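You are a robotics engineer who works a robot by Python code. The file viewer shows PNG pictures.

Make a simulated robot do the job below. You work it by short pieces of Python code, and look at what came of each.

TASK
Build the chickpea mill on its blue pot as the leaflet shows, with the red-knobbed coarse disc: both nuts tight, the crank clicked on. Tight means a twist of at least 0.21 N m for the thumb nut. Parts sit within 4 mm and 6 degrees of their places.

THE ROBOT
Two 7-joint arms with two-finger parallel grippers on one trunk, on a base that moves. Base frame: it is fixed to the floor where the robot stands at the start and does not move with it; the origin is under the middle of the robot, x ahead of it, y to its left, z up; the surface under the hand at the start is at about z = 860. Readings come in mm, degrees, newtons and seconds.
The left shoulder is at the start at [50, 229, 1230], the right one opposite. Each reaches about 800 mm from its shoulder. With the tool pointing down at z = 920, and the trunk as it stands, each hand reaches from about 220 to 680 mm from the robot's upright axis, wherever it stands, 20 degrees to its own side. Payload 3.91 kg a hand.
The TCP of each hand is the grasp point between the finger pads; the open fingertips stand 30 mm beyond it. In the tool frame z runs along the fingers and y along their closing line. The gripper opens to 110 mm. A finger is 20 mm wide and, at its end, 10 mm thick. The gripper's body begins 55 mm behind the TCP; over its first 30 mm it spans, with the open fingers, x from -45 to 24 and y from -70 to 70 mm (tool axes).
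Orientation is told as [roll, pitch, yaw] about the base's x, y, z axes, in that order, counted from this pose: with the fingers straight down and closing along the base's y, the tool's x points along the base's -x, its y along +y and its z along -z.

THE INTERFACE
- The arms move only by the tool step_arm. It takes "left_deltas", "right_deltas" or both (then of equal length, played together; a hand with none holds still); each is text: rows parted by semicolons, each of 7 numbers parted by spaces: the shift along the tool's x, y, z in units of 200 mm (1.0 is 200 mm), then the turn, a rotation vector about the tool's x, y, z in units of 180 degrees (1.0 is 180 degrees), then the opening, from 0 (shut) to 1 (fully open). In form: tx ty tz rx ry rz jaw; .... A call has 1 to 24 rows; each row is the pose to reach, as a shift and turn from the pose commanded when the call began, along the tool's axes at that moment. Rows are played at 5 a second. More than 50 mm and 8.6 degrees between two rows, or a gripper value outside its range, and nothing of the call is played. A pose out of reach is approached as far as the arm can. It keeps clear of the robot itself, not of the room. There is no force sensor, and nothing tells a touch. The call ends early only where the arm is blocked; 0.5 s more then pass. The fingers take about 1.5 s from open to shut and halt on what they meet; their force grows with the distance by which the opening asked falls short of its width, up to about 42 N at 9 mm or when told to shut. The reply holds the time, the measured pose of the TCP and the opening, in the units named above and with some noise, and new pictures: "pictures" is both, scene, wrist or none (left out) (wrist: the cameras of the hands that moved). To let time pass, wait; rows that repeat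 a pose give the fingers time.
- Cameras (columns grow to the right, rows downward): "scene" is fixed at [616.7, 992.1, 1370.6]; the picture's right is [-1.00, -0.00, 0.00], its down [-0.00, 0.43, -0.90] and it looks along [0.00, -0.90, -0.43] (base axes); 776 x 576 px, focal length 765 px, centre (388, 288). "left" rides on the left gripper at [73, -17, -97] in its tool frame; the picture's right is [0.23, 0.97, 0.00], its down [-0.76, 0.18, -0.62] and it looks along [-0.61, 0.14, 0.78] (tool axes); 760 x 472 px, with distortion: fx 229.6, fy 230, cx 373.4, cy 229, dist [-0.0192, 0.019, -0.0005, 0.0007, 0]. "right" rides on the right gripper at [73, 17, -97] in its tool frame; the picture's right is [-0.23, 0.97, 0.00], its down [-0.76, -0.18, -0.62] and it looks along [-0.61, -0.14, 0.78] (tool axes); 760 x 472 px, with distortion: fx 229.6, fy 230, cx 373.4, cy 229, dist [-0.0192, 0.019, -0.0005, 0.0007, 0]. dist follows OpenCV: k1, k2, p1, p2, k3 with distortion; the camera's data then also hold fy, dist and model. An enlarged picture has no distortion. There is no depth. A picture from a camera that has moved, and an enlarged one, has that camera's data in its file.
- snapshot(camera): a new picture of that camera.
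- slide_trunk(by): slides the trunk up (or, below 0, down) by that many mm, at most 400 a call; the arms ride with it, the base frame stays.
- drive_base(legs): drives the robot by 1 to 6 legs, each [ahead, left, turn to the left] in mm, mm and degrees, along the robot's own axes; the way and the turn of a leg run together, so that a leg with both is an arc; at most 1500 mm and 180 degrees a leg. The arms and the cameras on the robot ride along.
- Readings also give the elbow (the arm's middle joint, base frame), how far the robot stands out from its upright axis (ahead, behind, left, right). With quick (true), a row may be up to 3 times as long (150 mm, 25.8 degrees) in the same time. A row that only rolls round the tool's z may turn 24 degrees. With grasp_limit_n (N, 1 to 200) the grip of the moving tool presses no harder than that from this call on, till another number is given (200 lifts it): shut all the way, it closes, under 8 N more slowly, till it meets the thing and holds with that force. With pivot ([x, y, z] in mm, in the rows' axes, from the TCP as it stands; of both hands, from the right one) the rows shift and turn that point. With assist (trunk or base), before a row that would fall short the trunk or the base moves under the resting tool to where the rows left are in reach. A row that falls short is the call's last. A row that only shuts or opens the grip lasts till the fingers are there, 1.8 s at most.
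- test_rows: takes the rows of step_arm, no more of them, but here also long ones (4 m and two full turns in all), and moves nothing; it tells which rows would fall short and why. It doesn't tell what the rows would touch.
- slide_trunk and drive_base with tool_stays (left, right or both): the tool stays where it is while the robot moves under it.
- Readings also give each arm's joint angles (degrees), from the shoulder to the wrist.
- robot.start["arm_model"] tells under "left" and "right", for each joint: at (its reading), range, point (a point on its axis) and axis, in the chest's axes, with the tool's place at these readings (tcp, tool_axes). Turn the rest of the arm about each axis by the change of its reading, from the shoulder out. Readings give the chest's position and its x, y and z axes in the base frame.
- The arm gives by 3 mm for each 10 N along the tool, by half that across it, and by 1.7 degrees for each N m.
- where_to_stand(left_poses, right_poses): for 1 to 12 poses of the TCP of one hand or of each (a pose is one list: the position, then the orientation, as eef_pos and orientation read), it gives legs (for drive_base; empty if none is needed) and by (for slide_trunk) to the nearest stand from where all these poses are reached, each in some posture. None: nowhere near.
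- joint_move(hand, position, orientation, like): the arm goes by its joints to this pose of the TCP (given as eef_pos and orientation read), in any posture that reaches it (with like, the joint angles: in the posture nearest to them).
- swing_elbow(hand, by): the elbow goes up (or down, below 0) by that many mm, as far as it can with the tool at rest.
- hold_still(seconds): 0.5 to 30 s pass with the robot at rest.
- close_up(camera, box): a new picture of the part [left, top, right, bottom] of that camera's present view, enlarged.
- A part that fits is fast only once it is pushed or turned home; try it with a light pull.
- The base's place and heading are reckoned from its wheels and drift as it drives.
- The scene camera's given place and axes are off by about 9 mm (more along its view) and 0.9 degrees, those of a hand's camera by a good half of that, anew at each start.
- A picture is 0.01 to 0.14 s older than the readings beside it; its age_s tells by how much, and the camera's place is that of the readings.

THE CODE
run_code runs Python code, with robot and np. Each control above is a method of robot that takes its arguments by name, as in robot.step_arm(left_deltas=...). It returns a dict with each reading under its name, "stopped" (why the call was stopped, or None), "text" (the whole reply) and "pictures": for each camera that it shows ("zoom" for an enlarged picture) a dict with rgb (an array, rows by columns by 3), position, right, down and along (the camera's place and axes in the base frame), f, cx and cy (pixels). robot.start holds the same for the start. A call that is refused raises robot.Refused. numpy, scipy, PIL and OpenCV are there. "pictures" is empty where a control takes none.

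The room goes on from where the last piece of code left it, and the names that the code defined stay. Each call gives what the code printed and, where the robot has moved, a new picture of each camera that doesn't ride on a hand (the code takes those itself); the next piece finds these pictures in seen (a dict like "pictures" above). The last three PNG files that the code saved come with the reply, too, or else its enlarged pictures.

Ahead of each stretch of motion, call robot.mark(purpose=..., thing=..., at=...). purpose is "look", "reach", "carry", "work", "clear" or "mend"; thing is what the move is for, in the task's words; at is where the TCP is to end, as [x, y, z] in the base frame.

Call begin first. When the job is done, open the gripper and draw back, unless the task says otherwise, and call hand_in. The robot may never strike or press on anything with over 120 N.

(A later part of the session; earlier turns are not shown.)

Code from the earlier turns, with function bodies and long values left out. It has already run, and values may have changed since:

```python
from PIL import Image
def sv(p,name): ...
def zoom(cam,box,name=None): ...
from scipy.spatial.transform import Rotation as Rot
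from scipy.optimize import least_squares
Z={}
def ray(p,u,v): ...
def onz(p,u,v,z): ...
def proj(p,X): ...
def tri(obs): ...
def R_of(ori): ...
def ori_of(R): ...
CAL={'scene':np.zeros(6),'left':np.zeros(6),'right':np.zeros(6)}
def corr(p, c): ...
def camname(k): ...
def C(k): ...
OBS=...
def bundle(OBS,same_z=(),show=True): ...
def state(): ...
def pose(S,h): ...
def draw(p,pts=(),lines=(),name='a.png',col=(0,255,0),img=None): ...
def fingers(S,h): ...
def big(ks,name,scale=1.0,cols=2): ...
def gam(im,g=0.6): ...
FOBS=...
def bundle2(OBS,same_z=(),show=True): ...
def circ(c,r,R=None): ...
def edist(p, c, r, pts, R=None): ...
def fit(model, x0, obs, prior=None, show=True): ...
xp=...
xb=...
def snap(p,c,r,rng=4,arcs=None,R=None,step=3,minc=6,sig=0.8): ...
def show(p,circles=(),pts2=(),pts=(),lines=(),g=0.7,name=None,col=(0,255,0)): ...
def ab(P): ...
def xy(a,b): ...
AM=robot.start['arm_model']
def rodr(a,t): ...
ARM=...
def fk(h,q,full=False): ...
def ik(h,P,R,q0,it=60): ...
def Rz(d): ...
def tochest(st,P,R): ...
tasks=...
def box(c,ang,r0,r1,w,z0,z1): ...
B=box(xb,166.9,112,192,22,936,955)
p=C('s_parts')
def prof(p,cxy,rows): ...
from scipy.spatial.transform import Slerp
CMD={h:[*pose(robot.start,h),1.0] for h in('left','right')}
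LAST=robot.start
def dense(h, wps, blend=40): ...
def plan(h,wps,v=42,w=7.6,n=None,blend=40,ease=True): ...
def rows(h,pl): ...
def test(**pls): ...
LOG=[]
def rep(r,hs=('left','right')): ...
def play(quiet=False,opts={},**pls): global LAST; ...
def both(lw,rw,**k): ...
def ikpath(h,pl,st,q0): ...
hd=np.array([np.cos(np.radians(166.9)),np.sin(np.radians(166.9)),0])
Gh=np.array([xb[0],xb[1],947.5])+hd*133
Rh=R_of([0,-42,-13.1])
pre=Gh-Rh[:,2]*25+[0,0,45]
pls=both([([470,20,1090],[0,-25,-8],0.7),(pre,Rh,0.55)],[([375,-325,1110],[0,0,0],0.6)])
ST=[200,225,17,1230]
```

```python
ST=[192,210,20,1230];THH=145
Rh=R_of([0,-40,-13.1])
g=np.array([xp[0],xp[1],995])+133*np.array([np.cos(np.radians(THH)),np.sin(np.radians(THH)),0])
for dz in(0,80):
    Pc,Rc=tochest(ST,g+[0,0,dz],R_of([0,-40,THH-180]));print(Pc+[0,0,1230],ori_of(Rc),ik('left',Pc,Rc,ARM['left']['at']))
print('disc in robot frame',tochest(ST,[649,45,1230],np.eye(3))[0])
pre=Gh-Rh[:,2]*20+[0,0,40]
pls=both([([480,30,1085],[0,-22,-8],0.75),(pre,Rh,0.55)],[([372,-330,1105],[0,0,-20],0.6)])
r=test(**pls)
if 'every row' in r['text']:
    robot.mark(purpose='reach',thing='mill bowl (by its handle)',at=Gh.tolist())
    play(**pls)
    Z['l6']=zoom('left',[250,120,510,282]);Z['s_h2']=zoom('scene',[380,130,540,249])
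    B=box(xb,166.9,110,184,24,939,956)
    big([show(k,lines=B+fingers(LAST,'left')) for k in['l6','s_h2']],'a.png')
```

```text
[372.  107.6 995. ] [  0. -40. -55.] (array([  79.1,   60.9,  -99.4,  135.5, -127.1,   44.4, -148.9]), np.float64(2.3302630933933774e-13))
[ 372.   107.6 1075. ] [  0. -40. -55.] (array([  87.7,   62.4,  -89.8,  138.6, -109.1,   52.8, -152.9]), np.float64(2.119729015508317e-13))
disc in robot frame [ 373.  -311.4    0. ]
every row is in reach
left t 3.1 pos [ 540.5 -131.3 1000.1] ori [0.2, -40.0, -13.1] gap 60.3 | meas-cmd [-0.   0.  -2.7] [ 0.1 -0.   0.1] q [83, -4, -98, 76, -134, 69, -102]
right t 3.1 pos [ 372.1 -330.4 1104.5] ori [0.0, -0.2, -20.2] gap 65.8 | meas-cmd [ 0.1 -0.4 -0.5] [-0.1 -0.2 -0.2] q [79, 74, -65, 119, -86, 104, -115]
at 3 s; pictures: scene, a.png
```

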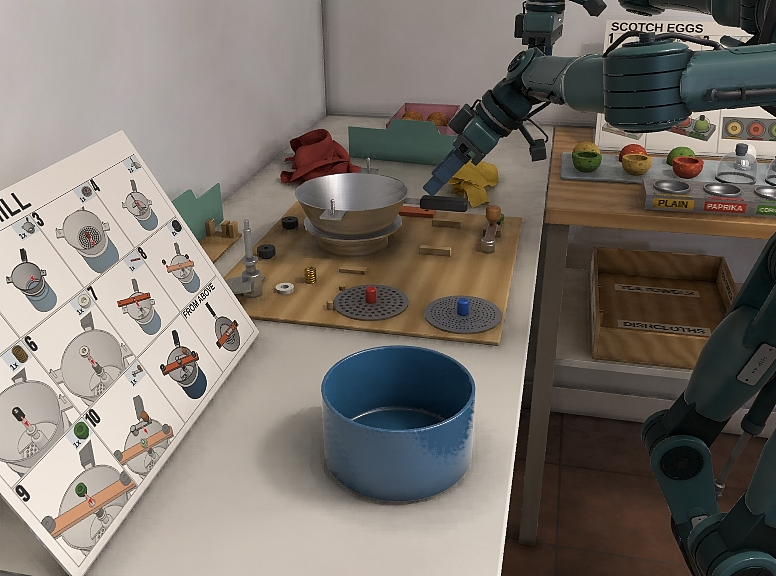

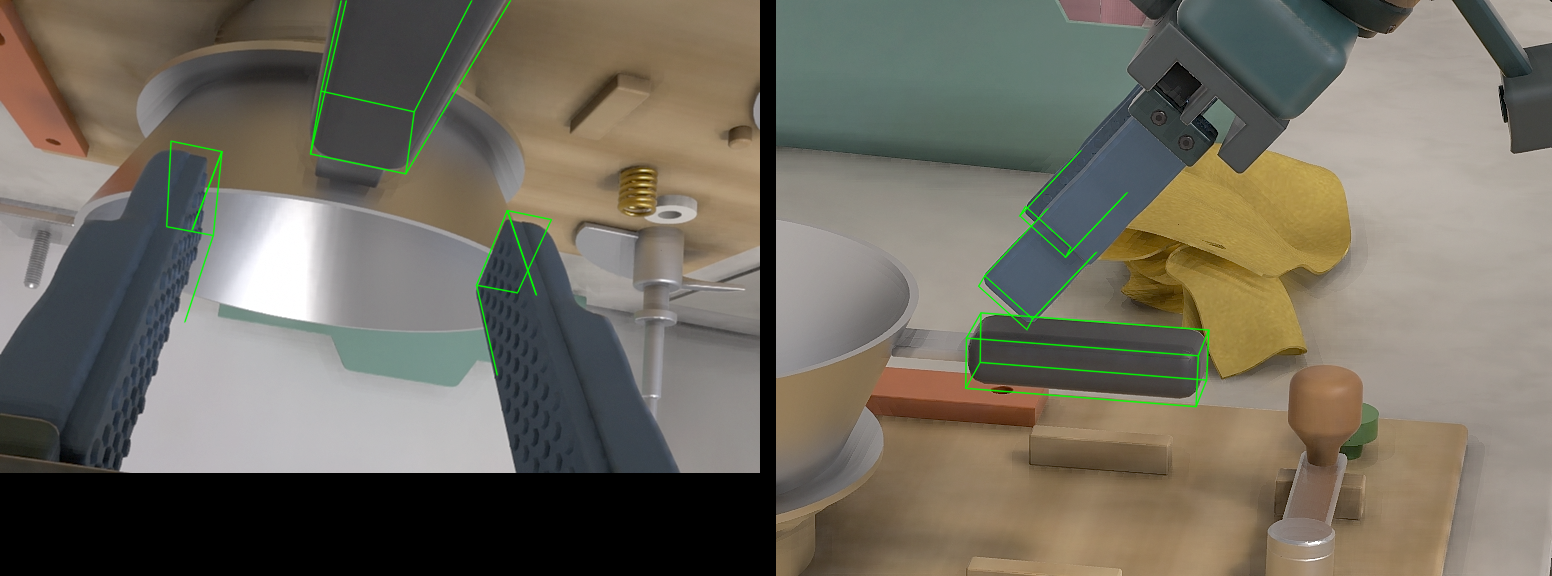

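```python
Z['l7']=zoom('left',[430,165,560,285],'a.png')
Z['r6']=zoom('right',[280,60,560,234],'b.png')
Z['l7full']=robot.snapshot(camera='left')['pictures']['left']
Z['r6full']=robot.snapshot(camera='right')['pictures']['right']
pl=plan('left',[(Gh+[0,0,2.5],Rh,0.42)],v=25)
pl+=[(pl[-1][0],Rh,0.0)]
play(left=pl)
Z['s_h3']=zoom('scene',[280,130,540,323],'c.png')
```

```text
left t 5.0 pos [ 552.7 -132.7  949.3] ori [0.1, -40.0, -13.1] gap 26.0 | meas-cmd [-0.4  1.5 -0.7] [ 0.1 -0.   0.1] q [78, -7, -101, 68, -138, 63, -102]
at 5 s; pictures: scene, a.png, b.png, c.png
```

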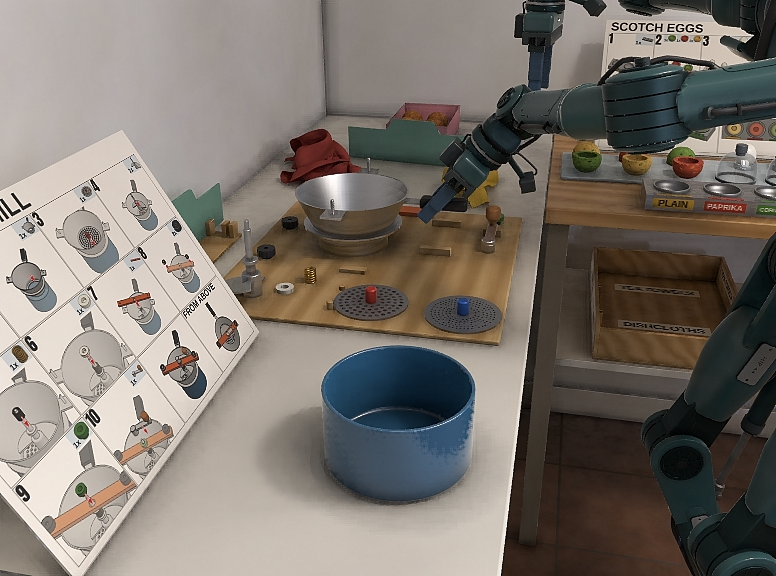

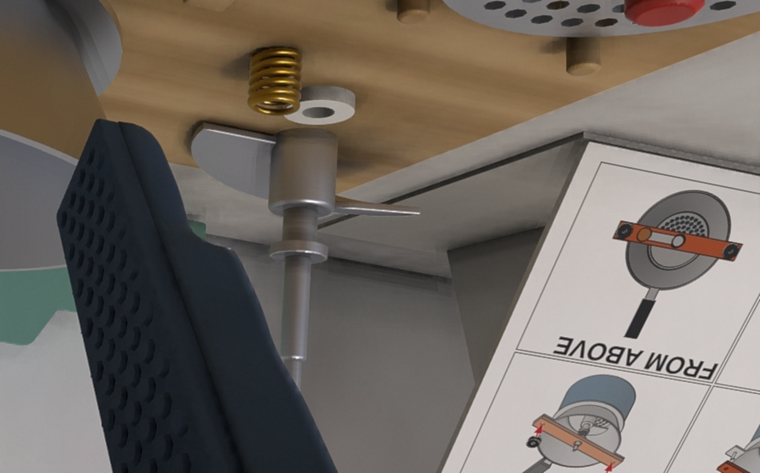

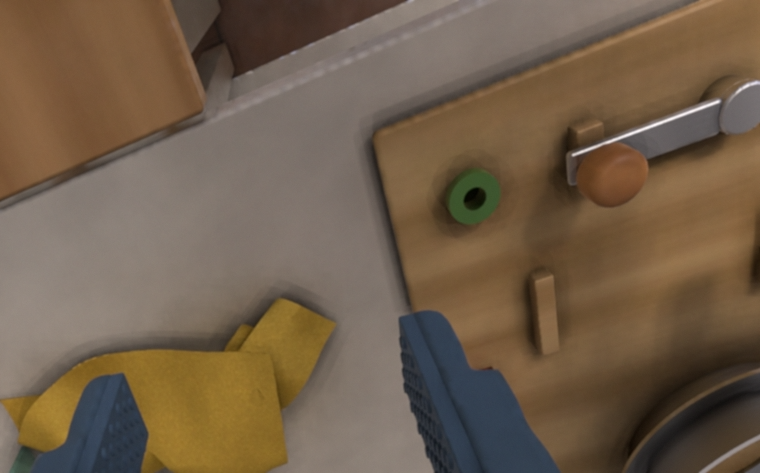

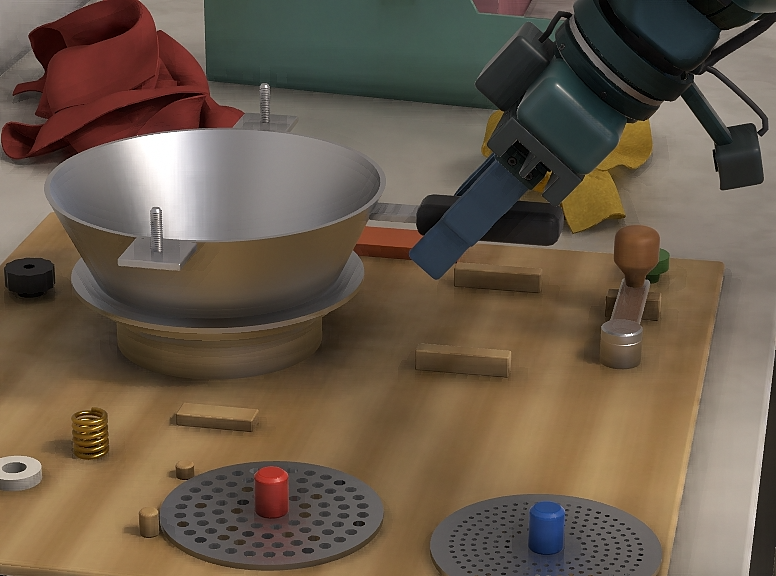

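```python
GRIP0=pose(LAST,'left')
robot.mark(purpose='carry',thing='mill bowl',at=[505,438,996])
play(left=plan('left',[(CMD['left'][0]+[-4,2,50],None,0)],v=22))
def bowl_model(c,R):
    # c: centre of the foot's underside; R: bowl axes (x = handle direction)
    return [(c+R[:,2]*89.3,89.2,R),(c+R[:,2]*39,78.9,R),(c,55.8,R)]
def held(G,T,c,R):
    M=T[1]@G[1].T;return T[0]+M@(c-G[0]),M@R
Z['s_b2']=zoom('scene',[280,115,480,263])
cb0=np.array([xb[0],xb[1],868.2]);Rb0=Rz(166.9)
c,R=held(GRIP0,pose(LAST,'left'),cb0,Rb0)
show('s_b2',bowl_model(c,R),name='a.png');
```

```text
left t 7.1 pos [ 550.4 -130.2  999.4] ori [-0.2, -39.8, -13.0] gap 26.0 | meas-cmd [ 1.3  2.  -0.6] [-0.1  0.2 -0. ] q [83, -5, -98, 74, -134, 68, -103]
at 7 s; pictures: scene, a.png
```

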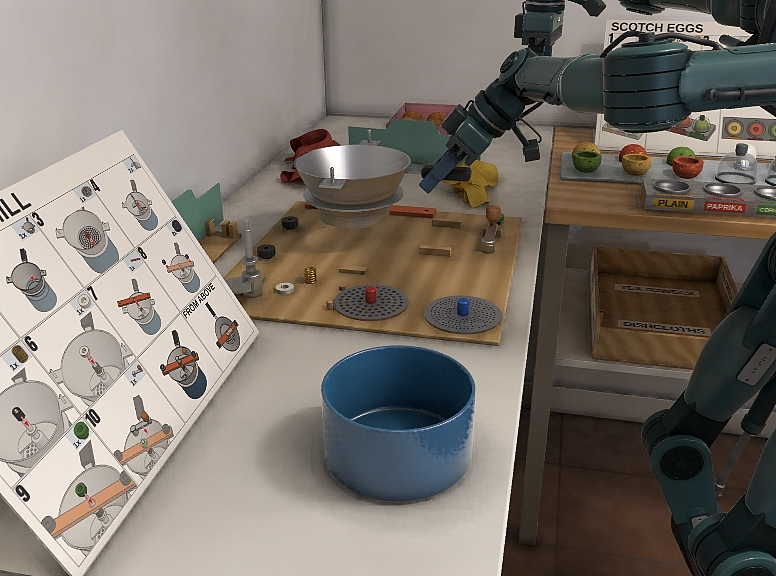

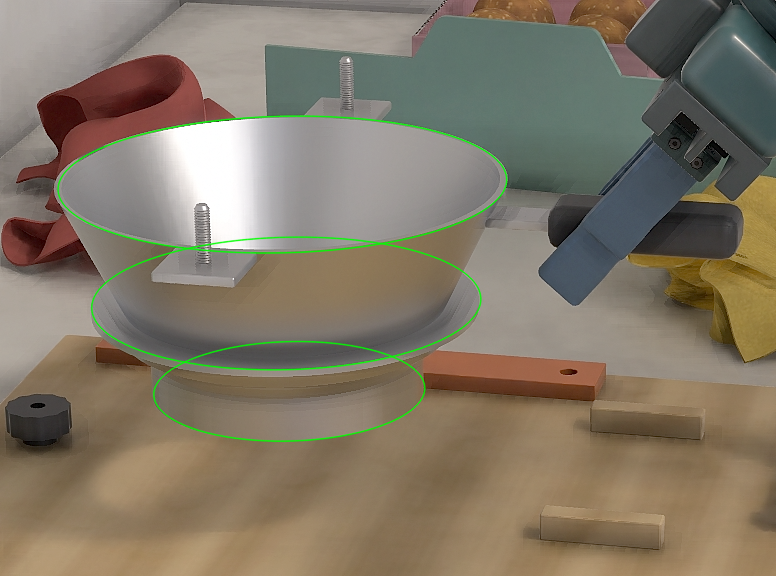

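```python
pl=plan('left',[([520,-105,1072],[0,-40,-20],0),([372,107.6,1075],[0,-40,-55],0)],v=36,w=6,blend=60)
r=test(left=pl)
if 'every row' in r['text']:
    play(left=pl)
    print(LAST['text'])
    Z['s_b3']=zoom('scene',[380,80,660,288])
    c,R=held(GRIP0,pose(LAST,'left'),cb0,Rb0)
    show('s_b3',bowl_model(c,R),name='a.png');
```

```text
every row is in reach
left t 9.8 pos [ 372.1  109.4 1075.4] ori [0.4, -39.7, -55.4] gap 26.0 | meas-cmd [0.1 1.8 0.4] [ 0.4 -0.1 -0.1] q [93, 62, -96, 139, -109, 51, -152]
clock: 9.8
left_eef_pos: [372.1, 109.4, 1075.4]
left_orientation: [0.4, -39.7, -55.4]
left_finger_gap: 26.0
left_joint angles: [93.1, 62.3, -95.6, 138.8, -109.0, 50.8, -152.0]
left_elbow: [211.2, 494.7, 1239.7]
right_eef_pos: [372.3, -330.4, 1104.4]
right_orientation: [0.0, -0.2, -20.2]
right_finger_gap: 65.8
right_joint angles: [80.2, 74.0, -66.1, 119.2, -85.4, 103.8, -114.6]
right_elbow: [152.5, -520.4, 1219.4]
left joints allow a turn about the tool's z of: [20.0, -330.0]
trunk travel left (down, up): [-450.0, 53.0]
robot x, y, heading: [-1.9, 0.9, -0.0]
stands out: [420.0, 295.0, 553.0, 589.0]
chest position: [-0.3, -0.1, 1230.8]
chest axes: [[1.0, -0.0001, -0.0003], [0.0001, 1.0, -0.0001], [0.0003, 0.0001, 1.0]]
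at 10 s; pictures: scene, a.png
```

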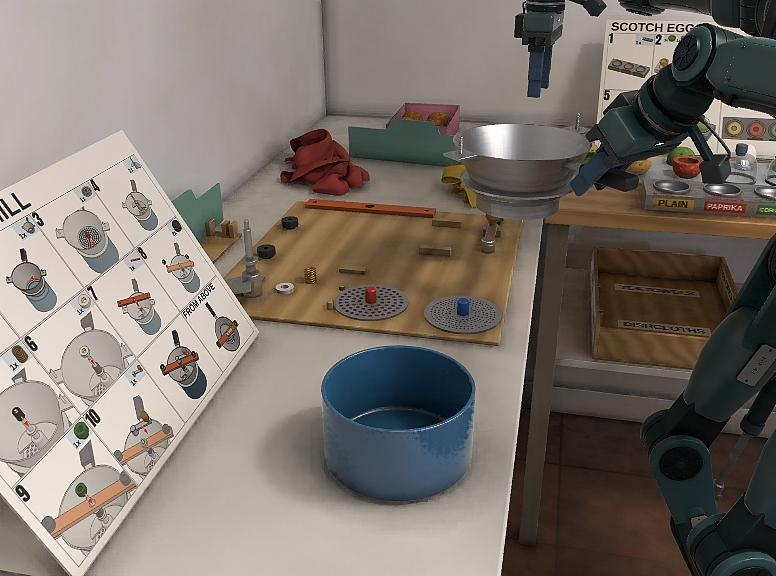

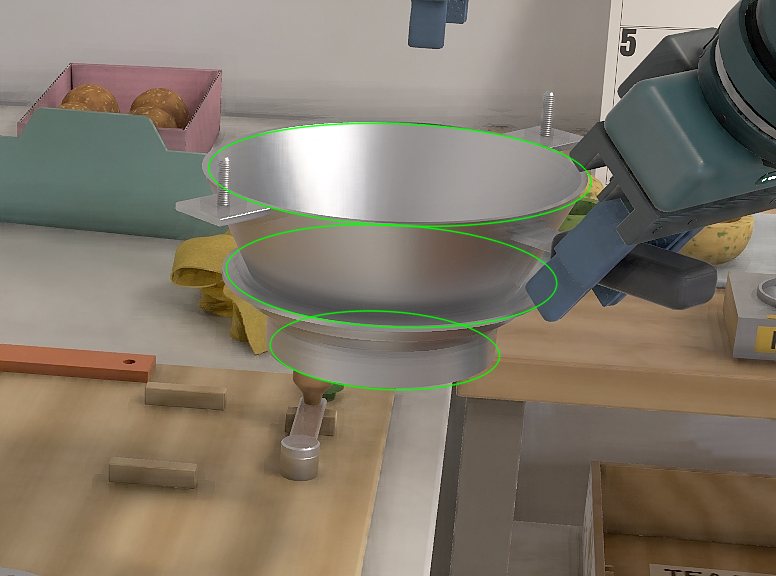

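```python
Z['s_bar']=zoom('scene',[270,170,450,304])
def basepose(r):
    x,y,hh=r['robot x, y, heading'];return np.array([x,y,0.]),Rz(hh)
b0=basepose(LAST)
d=np.array([192+1.9,210-0.9,0]);th=np.radians(20)
leg=Rz(-10)@d/np.sinc(th/2/np.pi)
print(leg)
r=robot.drive_base(legs=[[float(leg[0]),float(leg[1]),20.0]]);LAST=r;print(r['text'])
b1=basepose(r)
for h in CMD:
    M=b1[1]@b0[1].T;CMD[h][0]=b1[0]+M@(CMD[h][0]-b0[0]);CMD[h][1]=M@CMD[h][1]
rep(r)
Z['s_b4']=zoom('scene',[250,190,570,520])
c,R=held(GRIP0,pose(LAST,'left'),cb0,Rb0);print(c)
show('s_b4',bowl_model(c,R)+[(xp[:3],xp[3])],name='a.png');
```

```text
[228.4 173.1   0. ]
clock: 12.3
left_eef_pos: [508.2, 433.9, 1076.6]
left_orientation: [0.2, -40.1, -35.6]
left_finger_gap: 26.0
left_joint angles: [93.0, 62.6, -95.6, 138.8, -108.9, 50.4, -152.2]
left_elbow: [226.1, 742.5, 1235.4]
right_eef_pos: [655.8, 19.8, 1104.6]
right_orientation: [0.0, -0.2, -0.8]
right_finger_gap: 65.8
right_joint angles: [80.2, 74.0, -66.1, 119.2, -85.4, 103.8, -114.6]
right_elbow: [513.8, -233.6, 1223.0]
trunk travel left (down, up): [-451.0, 52.0]
robot x, y, heading: [197.2, 208.1, 19.3]
stands out: [421.0, 295.0, 554.0, 589.0]
chest position: [195.0, 207.3, 1231.3]
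chest axes: [[0.9431, 0.3324, -0.0004], [-0.3324, 0.9431, -0.0001], [0.0004, 0.0003, 1.0]]
left t 12.3 pos [ 508.2  433.9 1076.6] ori [0.2, -40.1, -35.6] gap 26.0 | meas-cmd [-6.6  1.5  1.6] [ 0.1 -0.2  0.2] q [93, 63, -96, 139, -109, 50, -152]
right t 12.3 pos [ 655.8   19.8 1104.6] ori [0.0, -0.2, -0.8] gap 65.8 | meas-cmd [-3.7  0.4 -0.4] [-0.  -0.2 -0.1] q [80, 74, -66, 119, -85, 104, -115]
[616.4 355.1 995.7]
at 12 s; pictures: scene, a.png
```

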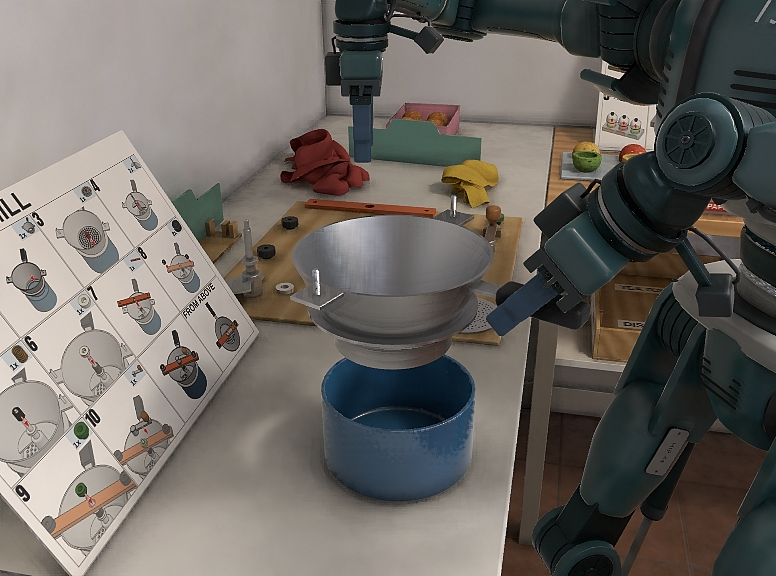

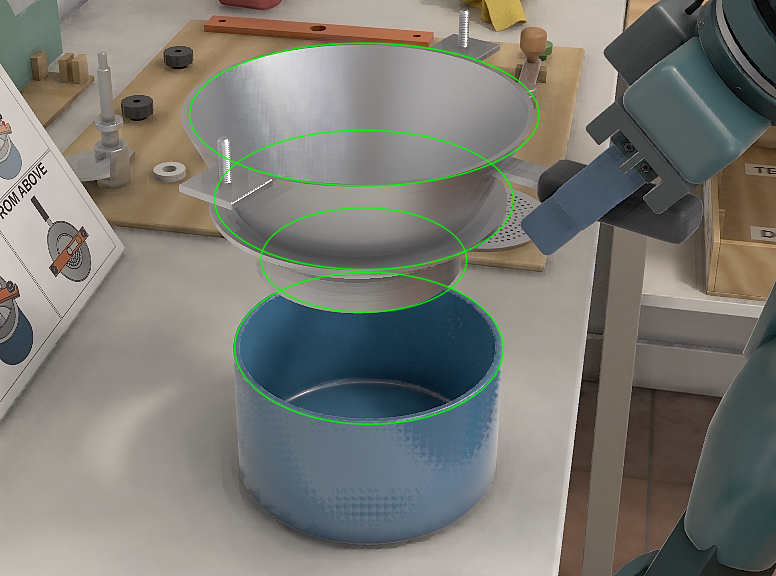

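```python
for h in CMD: CMD[h][0],CMD[h][1]=pose(LAST,h)
S1=LAST
Z['r10full']=robot.snapshot(camera='right')['pictures']['right'];Z['l10full']=robot.snapshot(camera='left')['pictures']['left']
Image.fromarray(Z['r10full']['rgb']).resize((1520,944),Image.LANCZOS).save('a.png')
Image.fromarray(Z['l10full']['rgb']).resize((1520,944),Image.LANCZOS).save('b.png')
```

```text
at 12 s; pictures: a.png, b.png
```

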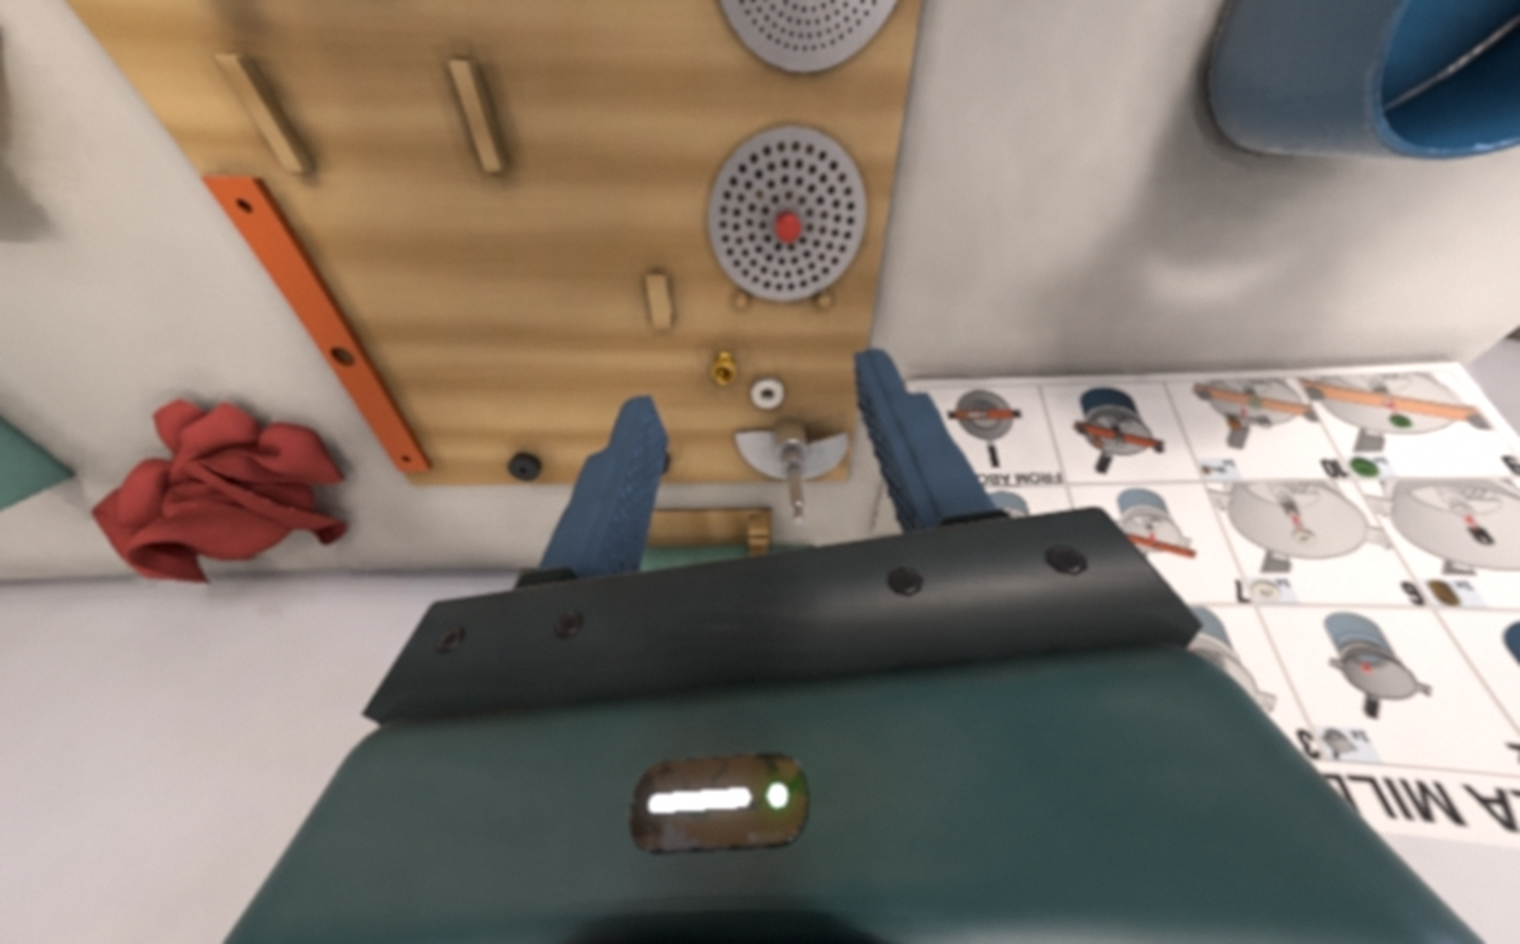

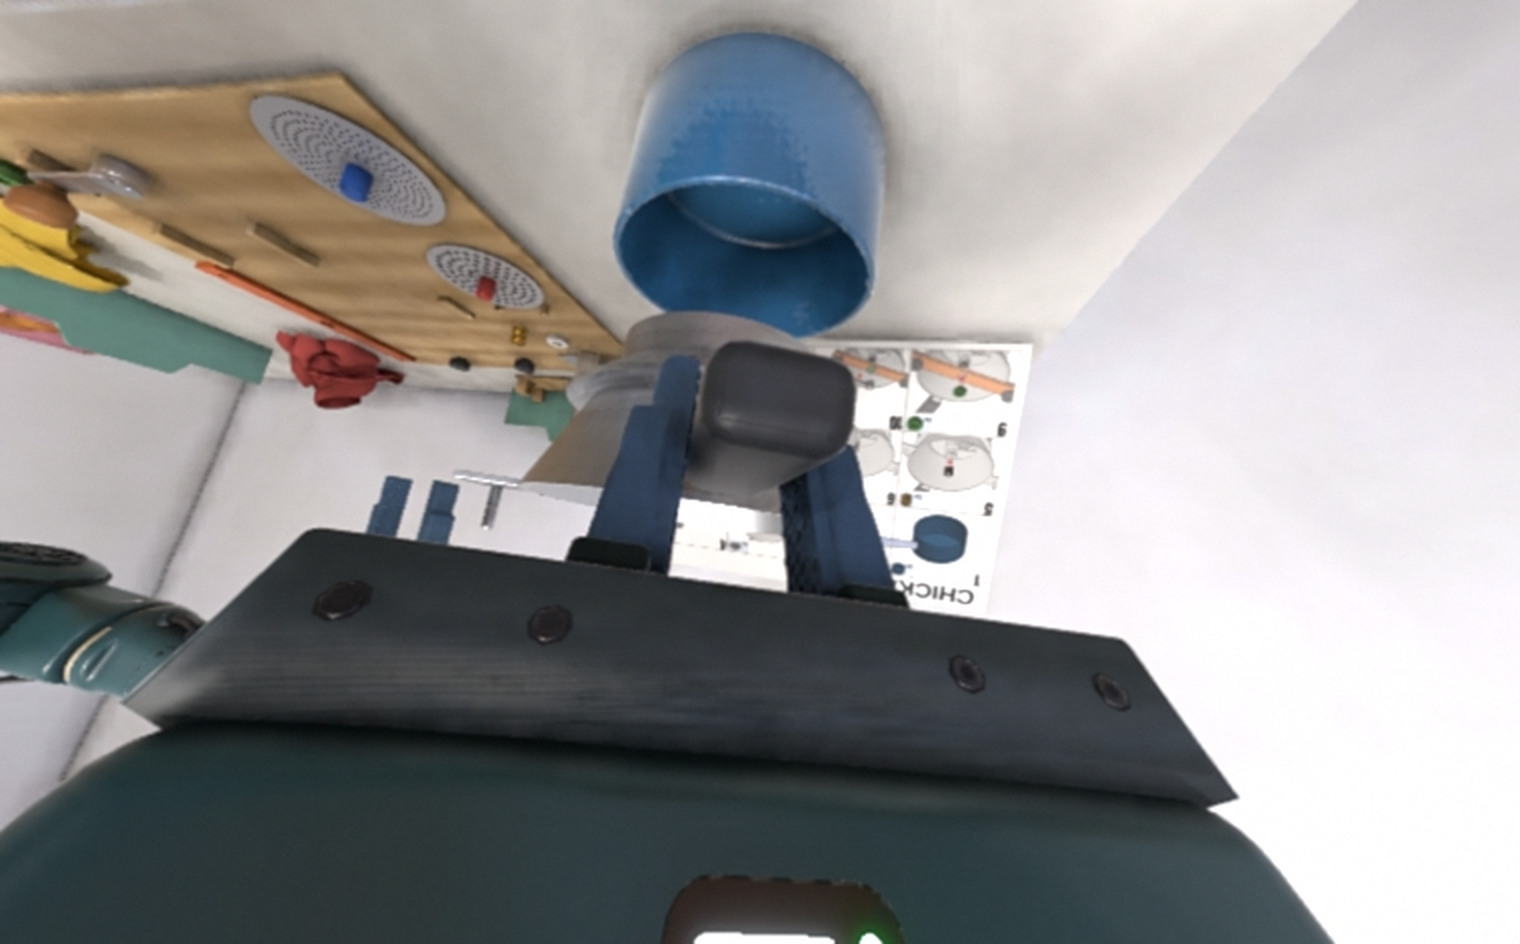

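```python
Z['r11']=zoom('right',[310,55,470,155]);Z['r12']=zoom('right',[330,165,450,265]);Z['r13']=zoom('right',[90,15,270,127]);Z['r14']=zoom('right',[150,160,290,247])
big(['r11','r12','r13','r14'],'a.png')
Z['l11']=zoom('left',[290,10,460,175]);Z['l12']=zoom('left',[115,28,250,112]);Z['l13']=zoom('left',[205,115,315,190]);Z['l14']=zoom('left',[170,222,270,284])
big(['l11','l12','l13','l14'],'b.png')
Z['s_f2']=zoom('scene',[310,85,420,167]);Z['s_f3']=zoom('scene',[470,255,590,344])
big([show('s_bar',g=1),show('s_f2',lines=fingers(S1,'right')),show('s_f3',lines=fingers(S1,'left'))],'c.png')
for k in['r11','r12','r13','r14','l11','l12','l13','l14']: print(k,Z[k]['position'],Z[k]['along']*1000)
```

```text
r11 [ 582.3   38.6 1201.4] [ 606.8 -150.1 -780.6]
r12 [ 582.3   38.6 1201.4] [ 606.8 -150.1 -780.6]
r13 [ 582.3   38.6 1201.4] [ 606.8 -150.1 -780.6]
r14 [ 582.3   38.6 1201.4] [ 606.8 -150.1 -780.6]
l11 [ 402.8  488.1 1103.7] [ 868.9 -448.4 -209.5]
l12 [ 402.8  488.1 1103.7] [ 868.9 -448.4 -209.5]
l13 [ 402.8  488.1 1103.7] [ 868.9 -448.4 -209.5]
l14 [ 402.8  488.1 1103.7] [ 868.9 -448.4 -209.5]
at 12 s; pictures: a.png, b.png, c.png
```

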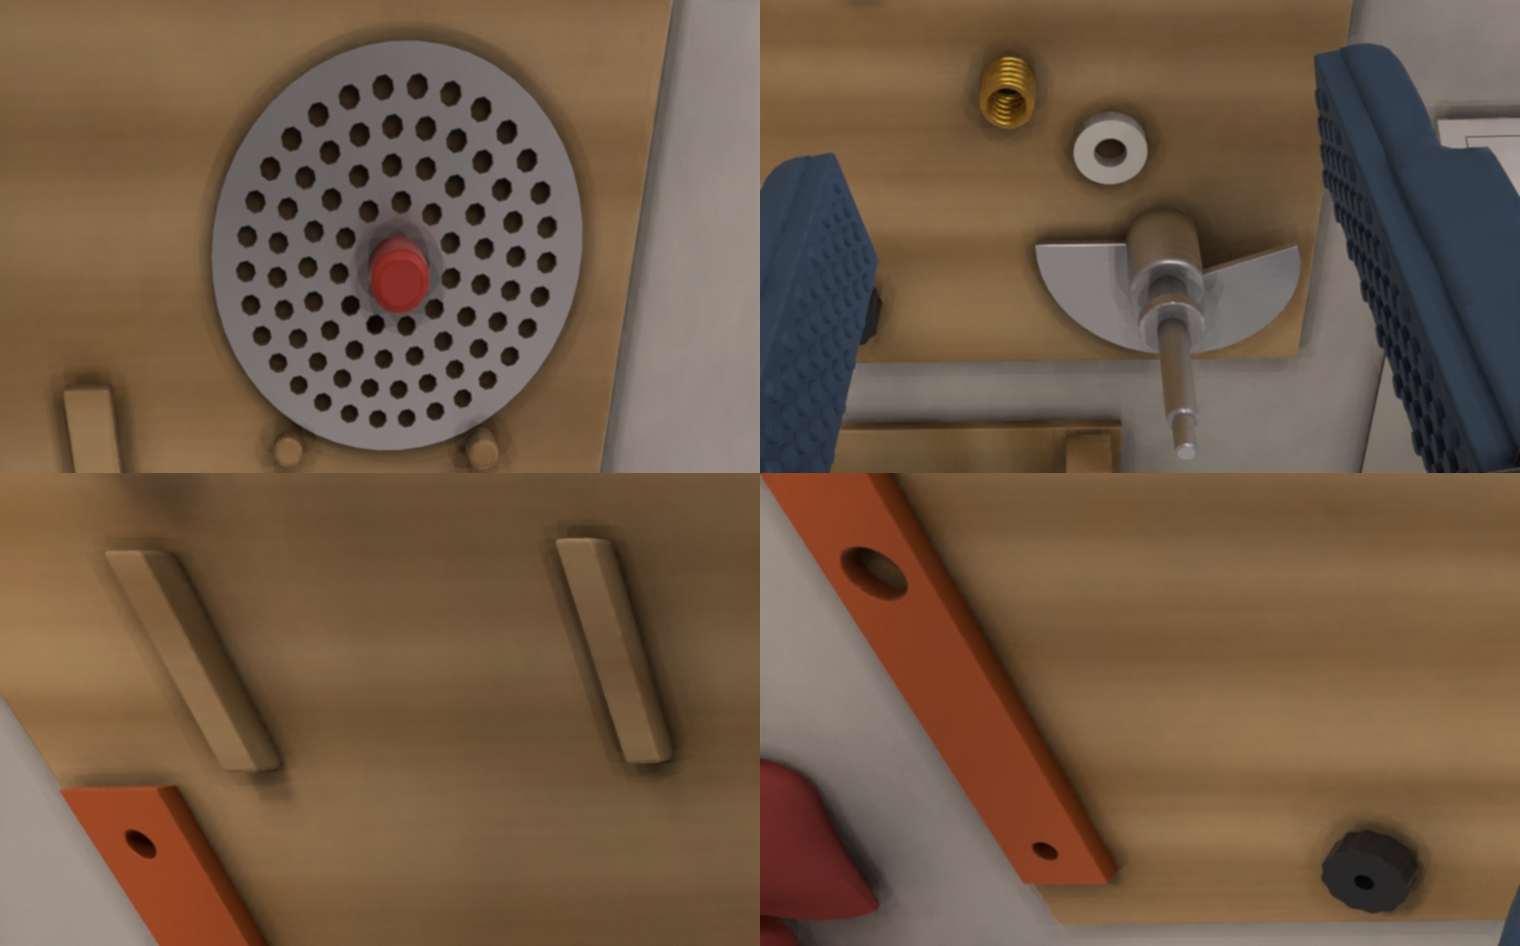

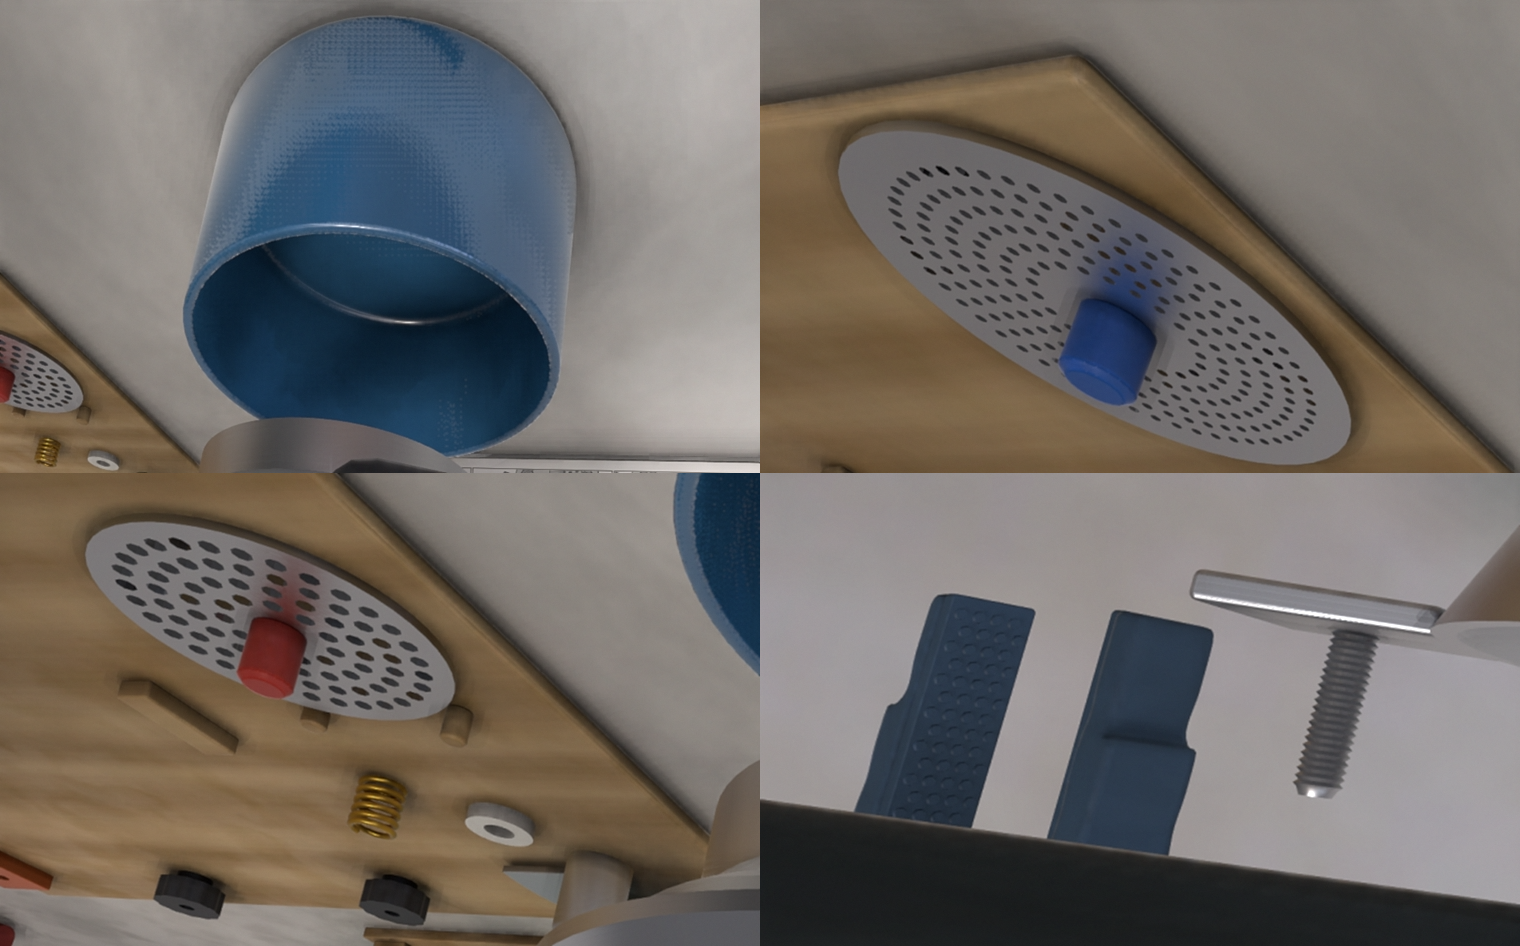

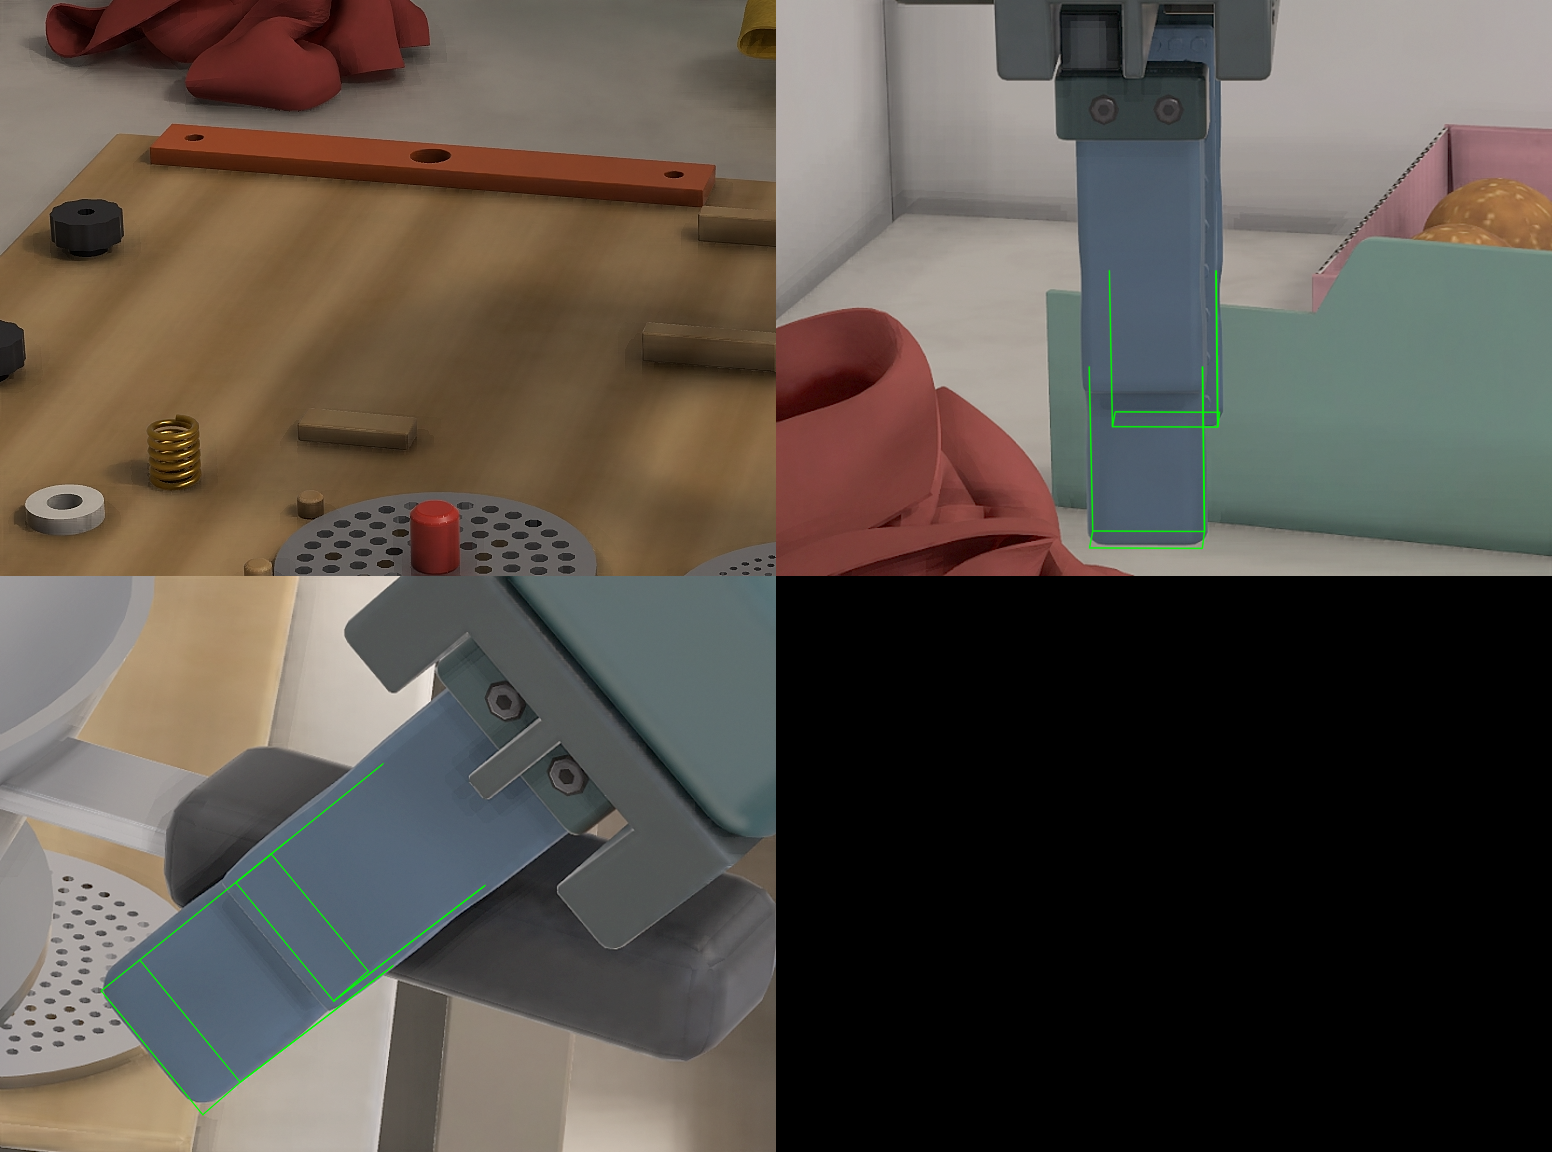

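```python
def add(n,*o): OBS.setdefault(n,[]).extend(o)
add('redknob',('s_disc',217,188),('r11',399,283),('l13',265,211),('s_bar',435,509))
add('washer',('s_parts',387,459),('r12',350,152),('l13',498,358),('l7',318,111),('s_bar',65,502))
add('tip',('s_shaft',303,79),('r12',426,452))
add('nutA',('s_shaft',496,351),('l13',390,437))
add('nutB',('s_shaft',725,73),('r14',604,409),('l13',186,434),('s_bar',86,212))
add('barh1',('r13',141,371),('s_bar',674,174));add('barh2',('r14',114,100),('s_bar',430,156));add('barh3',('r14',285,378),('s_bar',194,137))
add('A1',('r13',557,68));add('A2',('r13',594,67));add('A3',('r13',659,289));add('A4',('r13',626,290))
add('B1',('r13',106,78));add('B2',('r13',143,78))
add('blueknob',('l12',337,384));add('bc_nl',('l12',314,70));add('bc_nr',('r6',376,134))
add('green',('r4',233,260),('r6',474,198))
add('bc_fr',('r14',300,450),('s_bar',118,134))
add('peg2',('r11',483,455),('l13',458,264),('s_disc',57,239))
OBS.pop('barc2')
FO=[(k,h,robot.start,s,u,v) for k,h,s,u,v in FOBS]+[('l14','right',S1,(1,-1),187,121),('l14','right',S1,(-1,-1),275,135),('s_f2','right',S1,(1,-1),446,428)]
PRE={'r0','l0','r1','r2','r3','r4','r5','r6','l1','l2','l3','l4','l5','l6','l7','r_f1','r_f2','l_f1','l_f2'}
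DRIFT=np.zeros(3);STE={};FING=np.array([9.8,1.1,29.9])
def stkey(k): return (k[0],)+tuple(np.round(np.array(Z[k]['position'])/3).astype(int))
def move_cam(p,Rm,c,t):
    q=dict(p);q['position']=c+Rm@(np.array(p['position'])-c)+t
    for a in('right','down','along'): q[a]=Rm@np.array(p[a])
    return q
def Cx(k,cal,dr,ste):
    p=corr(Z[k],cal[camname(k)])
    if k[0]=='s': return p
    e=ste.get(stkey(k))
    if e is not None: p=move_cam(p,Rot.from_rotvec(np.radians(e[3:])).as_matrix(),p['position']+p['along']*110,e[:3])
    if k in PRE: p=move_cam(p,Rz(dr[2]),np.array([200.,200,0]),np.array([dr[0],dr[1],0]))
    return p
def C(k): return Cx(k,CAL,DRIFT,STE)
def bundle3(same_z=(),show=True):
    global DRIFT,FING
    names=list(OBS);cams=['scene','left','right']
    sts=sorted({stkey(k) for n in names for k,_,_ in OBS[n] if k[0]!='s'})
    X0=[tri([(C(k),u,v) for k,u,v in OBS[n]])[0] for n in names]
    x0=np.concatenate([CAL[c] for c in cams]+[FING,DRIFT,np.zeros(6*len(sts))]+X0);o=24+6*len(sts)
    def res(x,det=False):
        cal={c:x[6*i:6*i+6] for i,c in enumerate(cams)};fw,fd,fz=x[18:21];dr=x[21:24]
        ste=dict(zip(sts,x[24:o].reshape(-1,6)));X=dict(zip(names,x[o:].reshape(-1,3)));r=[];D={};cache={}
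        def cc(k):
            if k not in cache: cache[k]=Cx(k,cal,dr,ste)
            return cache[k]
        for n in names:
            for k,u,v in OBS[n]:
                p=cc(k);e=(proj(p,X[n])[0]-[u,v]);dist=np.linalg.norm(X[n]-p['position'])
                r+=list(e/np.hypot(1.2,0.15*p['f']/dist));D[(n,k)]=e
        for i,(k,h,St,(sx,sy),u,v) in enumerate(FO):
            P,R=pose(St,h);Xf=P+R@[sx*fw,sy*(St[h+'_finger_gap']/2+fd),fz]
            if k[0]==h[0]: p=corr(Z[k],cal[h]);sg=0.3
            else:
                p=cc(k);sg=0.6
                if St is robot.start: Xf=np.array([200.,200,0])+Rz(dr[2])@(Xf-[200,200,0])+[dr[0],dr[1],0]
            e=proj(p,Xf)[0]-[u,v];r+=list(e/np.hypot(1.5,sg*p['f']/np.linalg.norm(Xf-p['position'])));D[i]=e
        r+=[(fw-10)/0.7,(fd-0.5)/0.5,(fz-30)/0.5]+list(dr/[4,4,0.5])
        r+=list(cal['scene']/np.array([5,5,12,.8,.8,.8]))
        for c in['left','right']: r+=list(cal[c]/np.array([3,3,6,.4,.4,.4]))
        for s_ in sts: r+=list(ste[s_]/np.array([.4,.4,.4,.1,.1,.1]))
        for g in same_z:
            for a in g[1:]: r.append((X[a][2]-X[g[0]][2])/0.2)
        return (cal,X,D,ste) if det else np.array(r)
    s=least_squares(res,x0,loss='soft_l1',max_nfev=15)
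    cal,X,D,ste=res(s.x,True);CAL.update(cal);DRIFT=s.x[21:24];FING=s.x[18:21];STE.clear();STE.update(ste)
    print('finger',FING,'drift',np.round(DRIFT,2).tolist(),'cost',s.cost,len(s.fun))
    for c in cams: print(c,np.round(cal[c],2).tolist())
    if show:
        print([np.round(D[i],1).tolist() for i in range(len(FO))])
        for s_ in sts: print(s_[0],np.array(s_[1:])*3,np.round(ste[s_],2).tolist())
        for n in names: print(n,X[n],[(k,np.round(D[(n,k)],1).tolist()) for k,_,_ in OBS[n] if np.abs(D[(n,k)]).max()>1.8])
    return X
SZ=[['bc_nl','bc_nr','bc_fr'],['barh1','barh2','barh3'],['A1','A2','A3','A4'],['redknob','blueknob'],['nutA','nutB']]
X=bundle3(SZ)
P,R=pose(S1,'left');print(R.T@(Z['l11']['position']-P));P,R=pose(S1,'right');print(R.T@(Z['r11']['position']-P))
P,R=pose(robot.start,'left');print(R.T@(Z['l1']['position']-P));P,R=pose(robot.start,'right');print(R.T@(Z['r1']['position']-P))
```

```text
finger [ 9.8  0.8 30. ] drift [-0.07, -0.05, -0.08] cost 41.917956666873906 235
scene [-3.0, 2.34, 9.96, -1.17, -0.29, 0.25]
left [1.88, -1.54, 4.13, -0.13, -0.17, 0.24]
right [-4.1, -1.76, -9.1, -0.2, 0.15, -0.14]
[[-0.5, -0.7], [1.2, -1.1], [-2.2, -1.1], [-1.7, 0.2], [-0.3, -1.7], [-1.3, 1.2], [0.3, -0.2], [2.0, 0.4], [0.3, -1.8], [-1.3, -2.2], [7.1, -1.7], [0.7, 0.4], [-5.8, -2.8]]
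l [ 351  210 1218] [-0.13, -0.06, -0.05, -0.0, 0.04, -0.06]
l [ 402  489 1104] [0.41, -0.06, 0.07, -0.03, -0.03, 0.06]
l [ 420 -123 1029] [0.04, -0.09, 0.01, -0.01, -0.01, -0.03]
r [ 309 -288 1200] [0.22, 0.15, 0.07, 0.05, -0.07, -0.01]
r [ 309 -153 1194] [-0.03, -0.11, 0.04, -0.03, 0.01, -0.01]
r [ 582   39 1200] [0.15, 0.29, 0.33, -0.01, -0.01, 0.05]
blueknob [525.2  81.6 890.8] []
bc_nl [484.9 150.7 867.1] [('s_disc', [-2.1, -0.1]), ('r3', [-0.2, -3.3])]
bc_nr [ 391.1 -274.5  867.1] [('s_crank', [-1.8, -0.4])]
hub [ 467.6 -130.4  888. ] []
barh1 [ 558.7 -289.6  876.2] []
barh2 [ 659.7 -312.5  876.2] []
studfar [ 658.9 -264.2  980.2] []
A1 [ 527.1 -117.3  880.1] [('s_crank', [-0.3, 1.9])]
A2 [ 529.1 -107.7  880.2] [('s_crank', [-4.3, 4.2])]
A3 [ 577.1 -119.   880. ] []
A4 [ 575.2 -128.2  879.9] []
B1 [ 500.9 -233.3  879.8] [('s_crank', [-0.0, 1.9])]
B2 [ 503.1 -224.   879.4] []
redknob [649.1  45.7 890.7] []
washer [773.5   6.2 874.2] []
tip [817.7  16.4 980.8] []
nutA [ 817.  -111.7  883. ] []
nutB [ 794.4 -231.9  883.1] []
barh3 [ 760.8 -336.4  876.1] []
green [ 440.8 -247.5  880.9] []
bc_fr [ 796.9 -365.1  867. ] []
peg2 [705.4  62.3 878.7] [('l13', [-2.2, 0.9]), ('s_disc', [-0.5, 2.6])]
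[ 72.2 -16.9 -96.3]
[ 73.4  17.8 -97.1]
[ 73.  -16.6 -95.7]
[ 72.   17.8 -97.1]
at 12 s; pictures: none, as the robot has not moved
```

```python
def snapfit(model,x0,items,prior=None,rngs=(6,4,3),verbose=True):
    # items: (pickey,name,arcs)
    x=np.array(x0,float)
    for i,rg in enumerate(rngs):
        M=model(x);obs=[]
        for k,n,arcs in items:
            pts=snap(C(k),M[n][0],M[n][1],rng=rg,arcs=arcs,R=M[n][2] if len(M[n])>2 else None)
            if len(pts): obs.append((C(k),n,pts,k))
        x=fit(model,x,[o[:3] for o in obs],prior,show=verbose and i==len(rngs)-1)
    return x,obs
def showfit(model,x,obs,name='a.png',extra=(),g=0.7):
    M=model(x);ks=list(dict.fromkeys(o[3] for o in obs))
    big([show(k,[M[n] for n in M if len(M[n])>1]+list(extra),pts2=[q for o in obs if o[3]==k for q in o[2]],g=g) for k in ks],name,cols=min(2,len(ks)))
mp=lambda x:{'in':(x[:3],x[3])}
xp2,obs=snapfit(mp,[613.7,362,945,71.3],[('s_pot','in',None),('l2','in',[(270,90),(170,270)]),('l11','in',[(20,260)])])
showfit(mp,xp2,obs)
Z['s_b5']=zoom('scene',[275,200,515,378])
def Rb(x,yaw): return Rot.from_euler('xy',x,degrees=True).as_matrix()@Rz(yaw)
def mb(x):
    R=Rb(x[3:5],0);c=x[:3]
    return {'rim':(c+R[:,2]*x[5],x[6],R),'foot':(c,x[7],R)}
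# bowl's own dimensions from the first picture (standing on the board)
xb0,obs=snapfit(mb,[682.6,-165,867.1,0,0,89.3,89.2,55.8],[('s_bowl','rim',[(100,170),(190,250),(270,60)]),('s_bowl','foot',[(20,160)]),('l3','rim',[(160,330)])],prior=lambda x:[(x[2]-867.1)*10,x[3]*30,x[4]*30],rngs=(4,3,3))
showfit(mb,xb0,obs,'b.png')
c,R=held(GRIP0,pose(LAST,'left'),xb0[:3],Rb0);print(c)
xb1,obs=snapfit(mb,[*c,0,0,*xb0[5:]],[('s_b5','rim',[(70,220),(250,40)]),('s_b5','foot',[(20,160)]),('l11','foot',[(110,200)])],prior=lambda x:list((x[5:]-xb0[5:])*20)+list((x[:3]-c)*1.0),rngs=(6,4,3))
showfit(mb,xb1,obs,'c.png')
```

```text
[614.5, 361.2, 945.4, 71.5] rms 1.4
[682.9, -167.4, 867.1, -0.0, 0.0, 89.1, 88.9, 56.3] rms 0.94
[615.5 352.2 994.6]
[617.7, 355.5, 995.5, -0.1, 0.3, 89.1, 88.9, 56.3] rms 1.09
at 12 s; pictures: a.png, b.png, c.png
```

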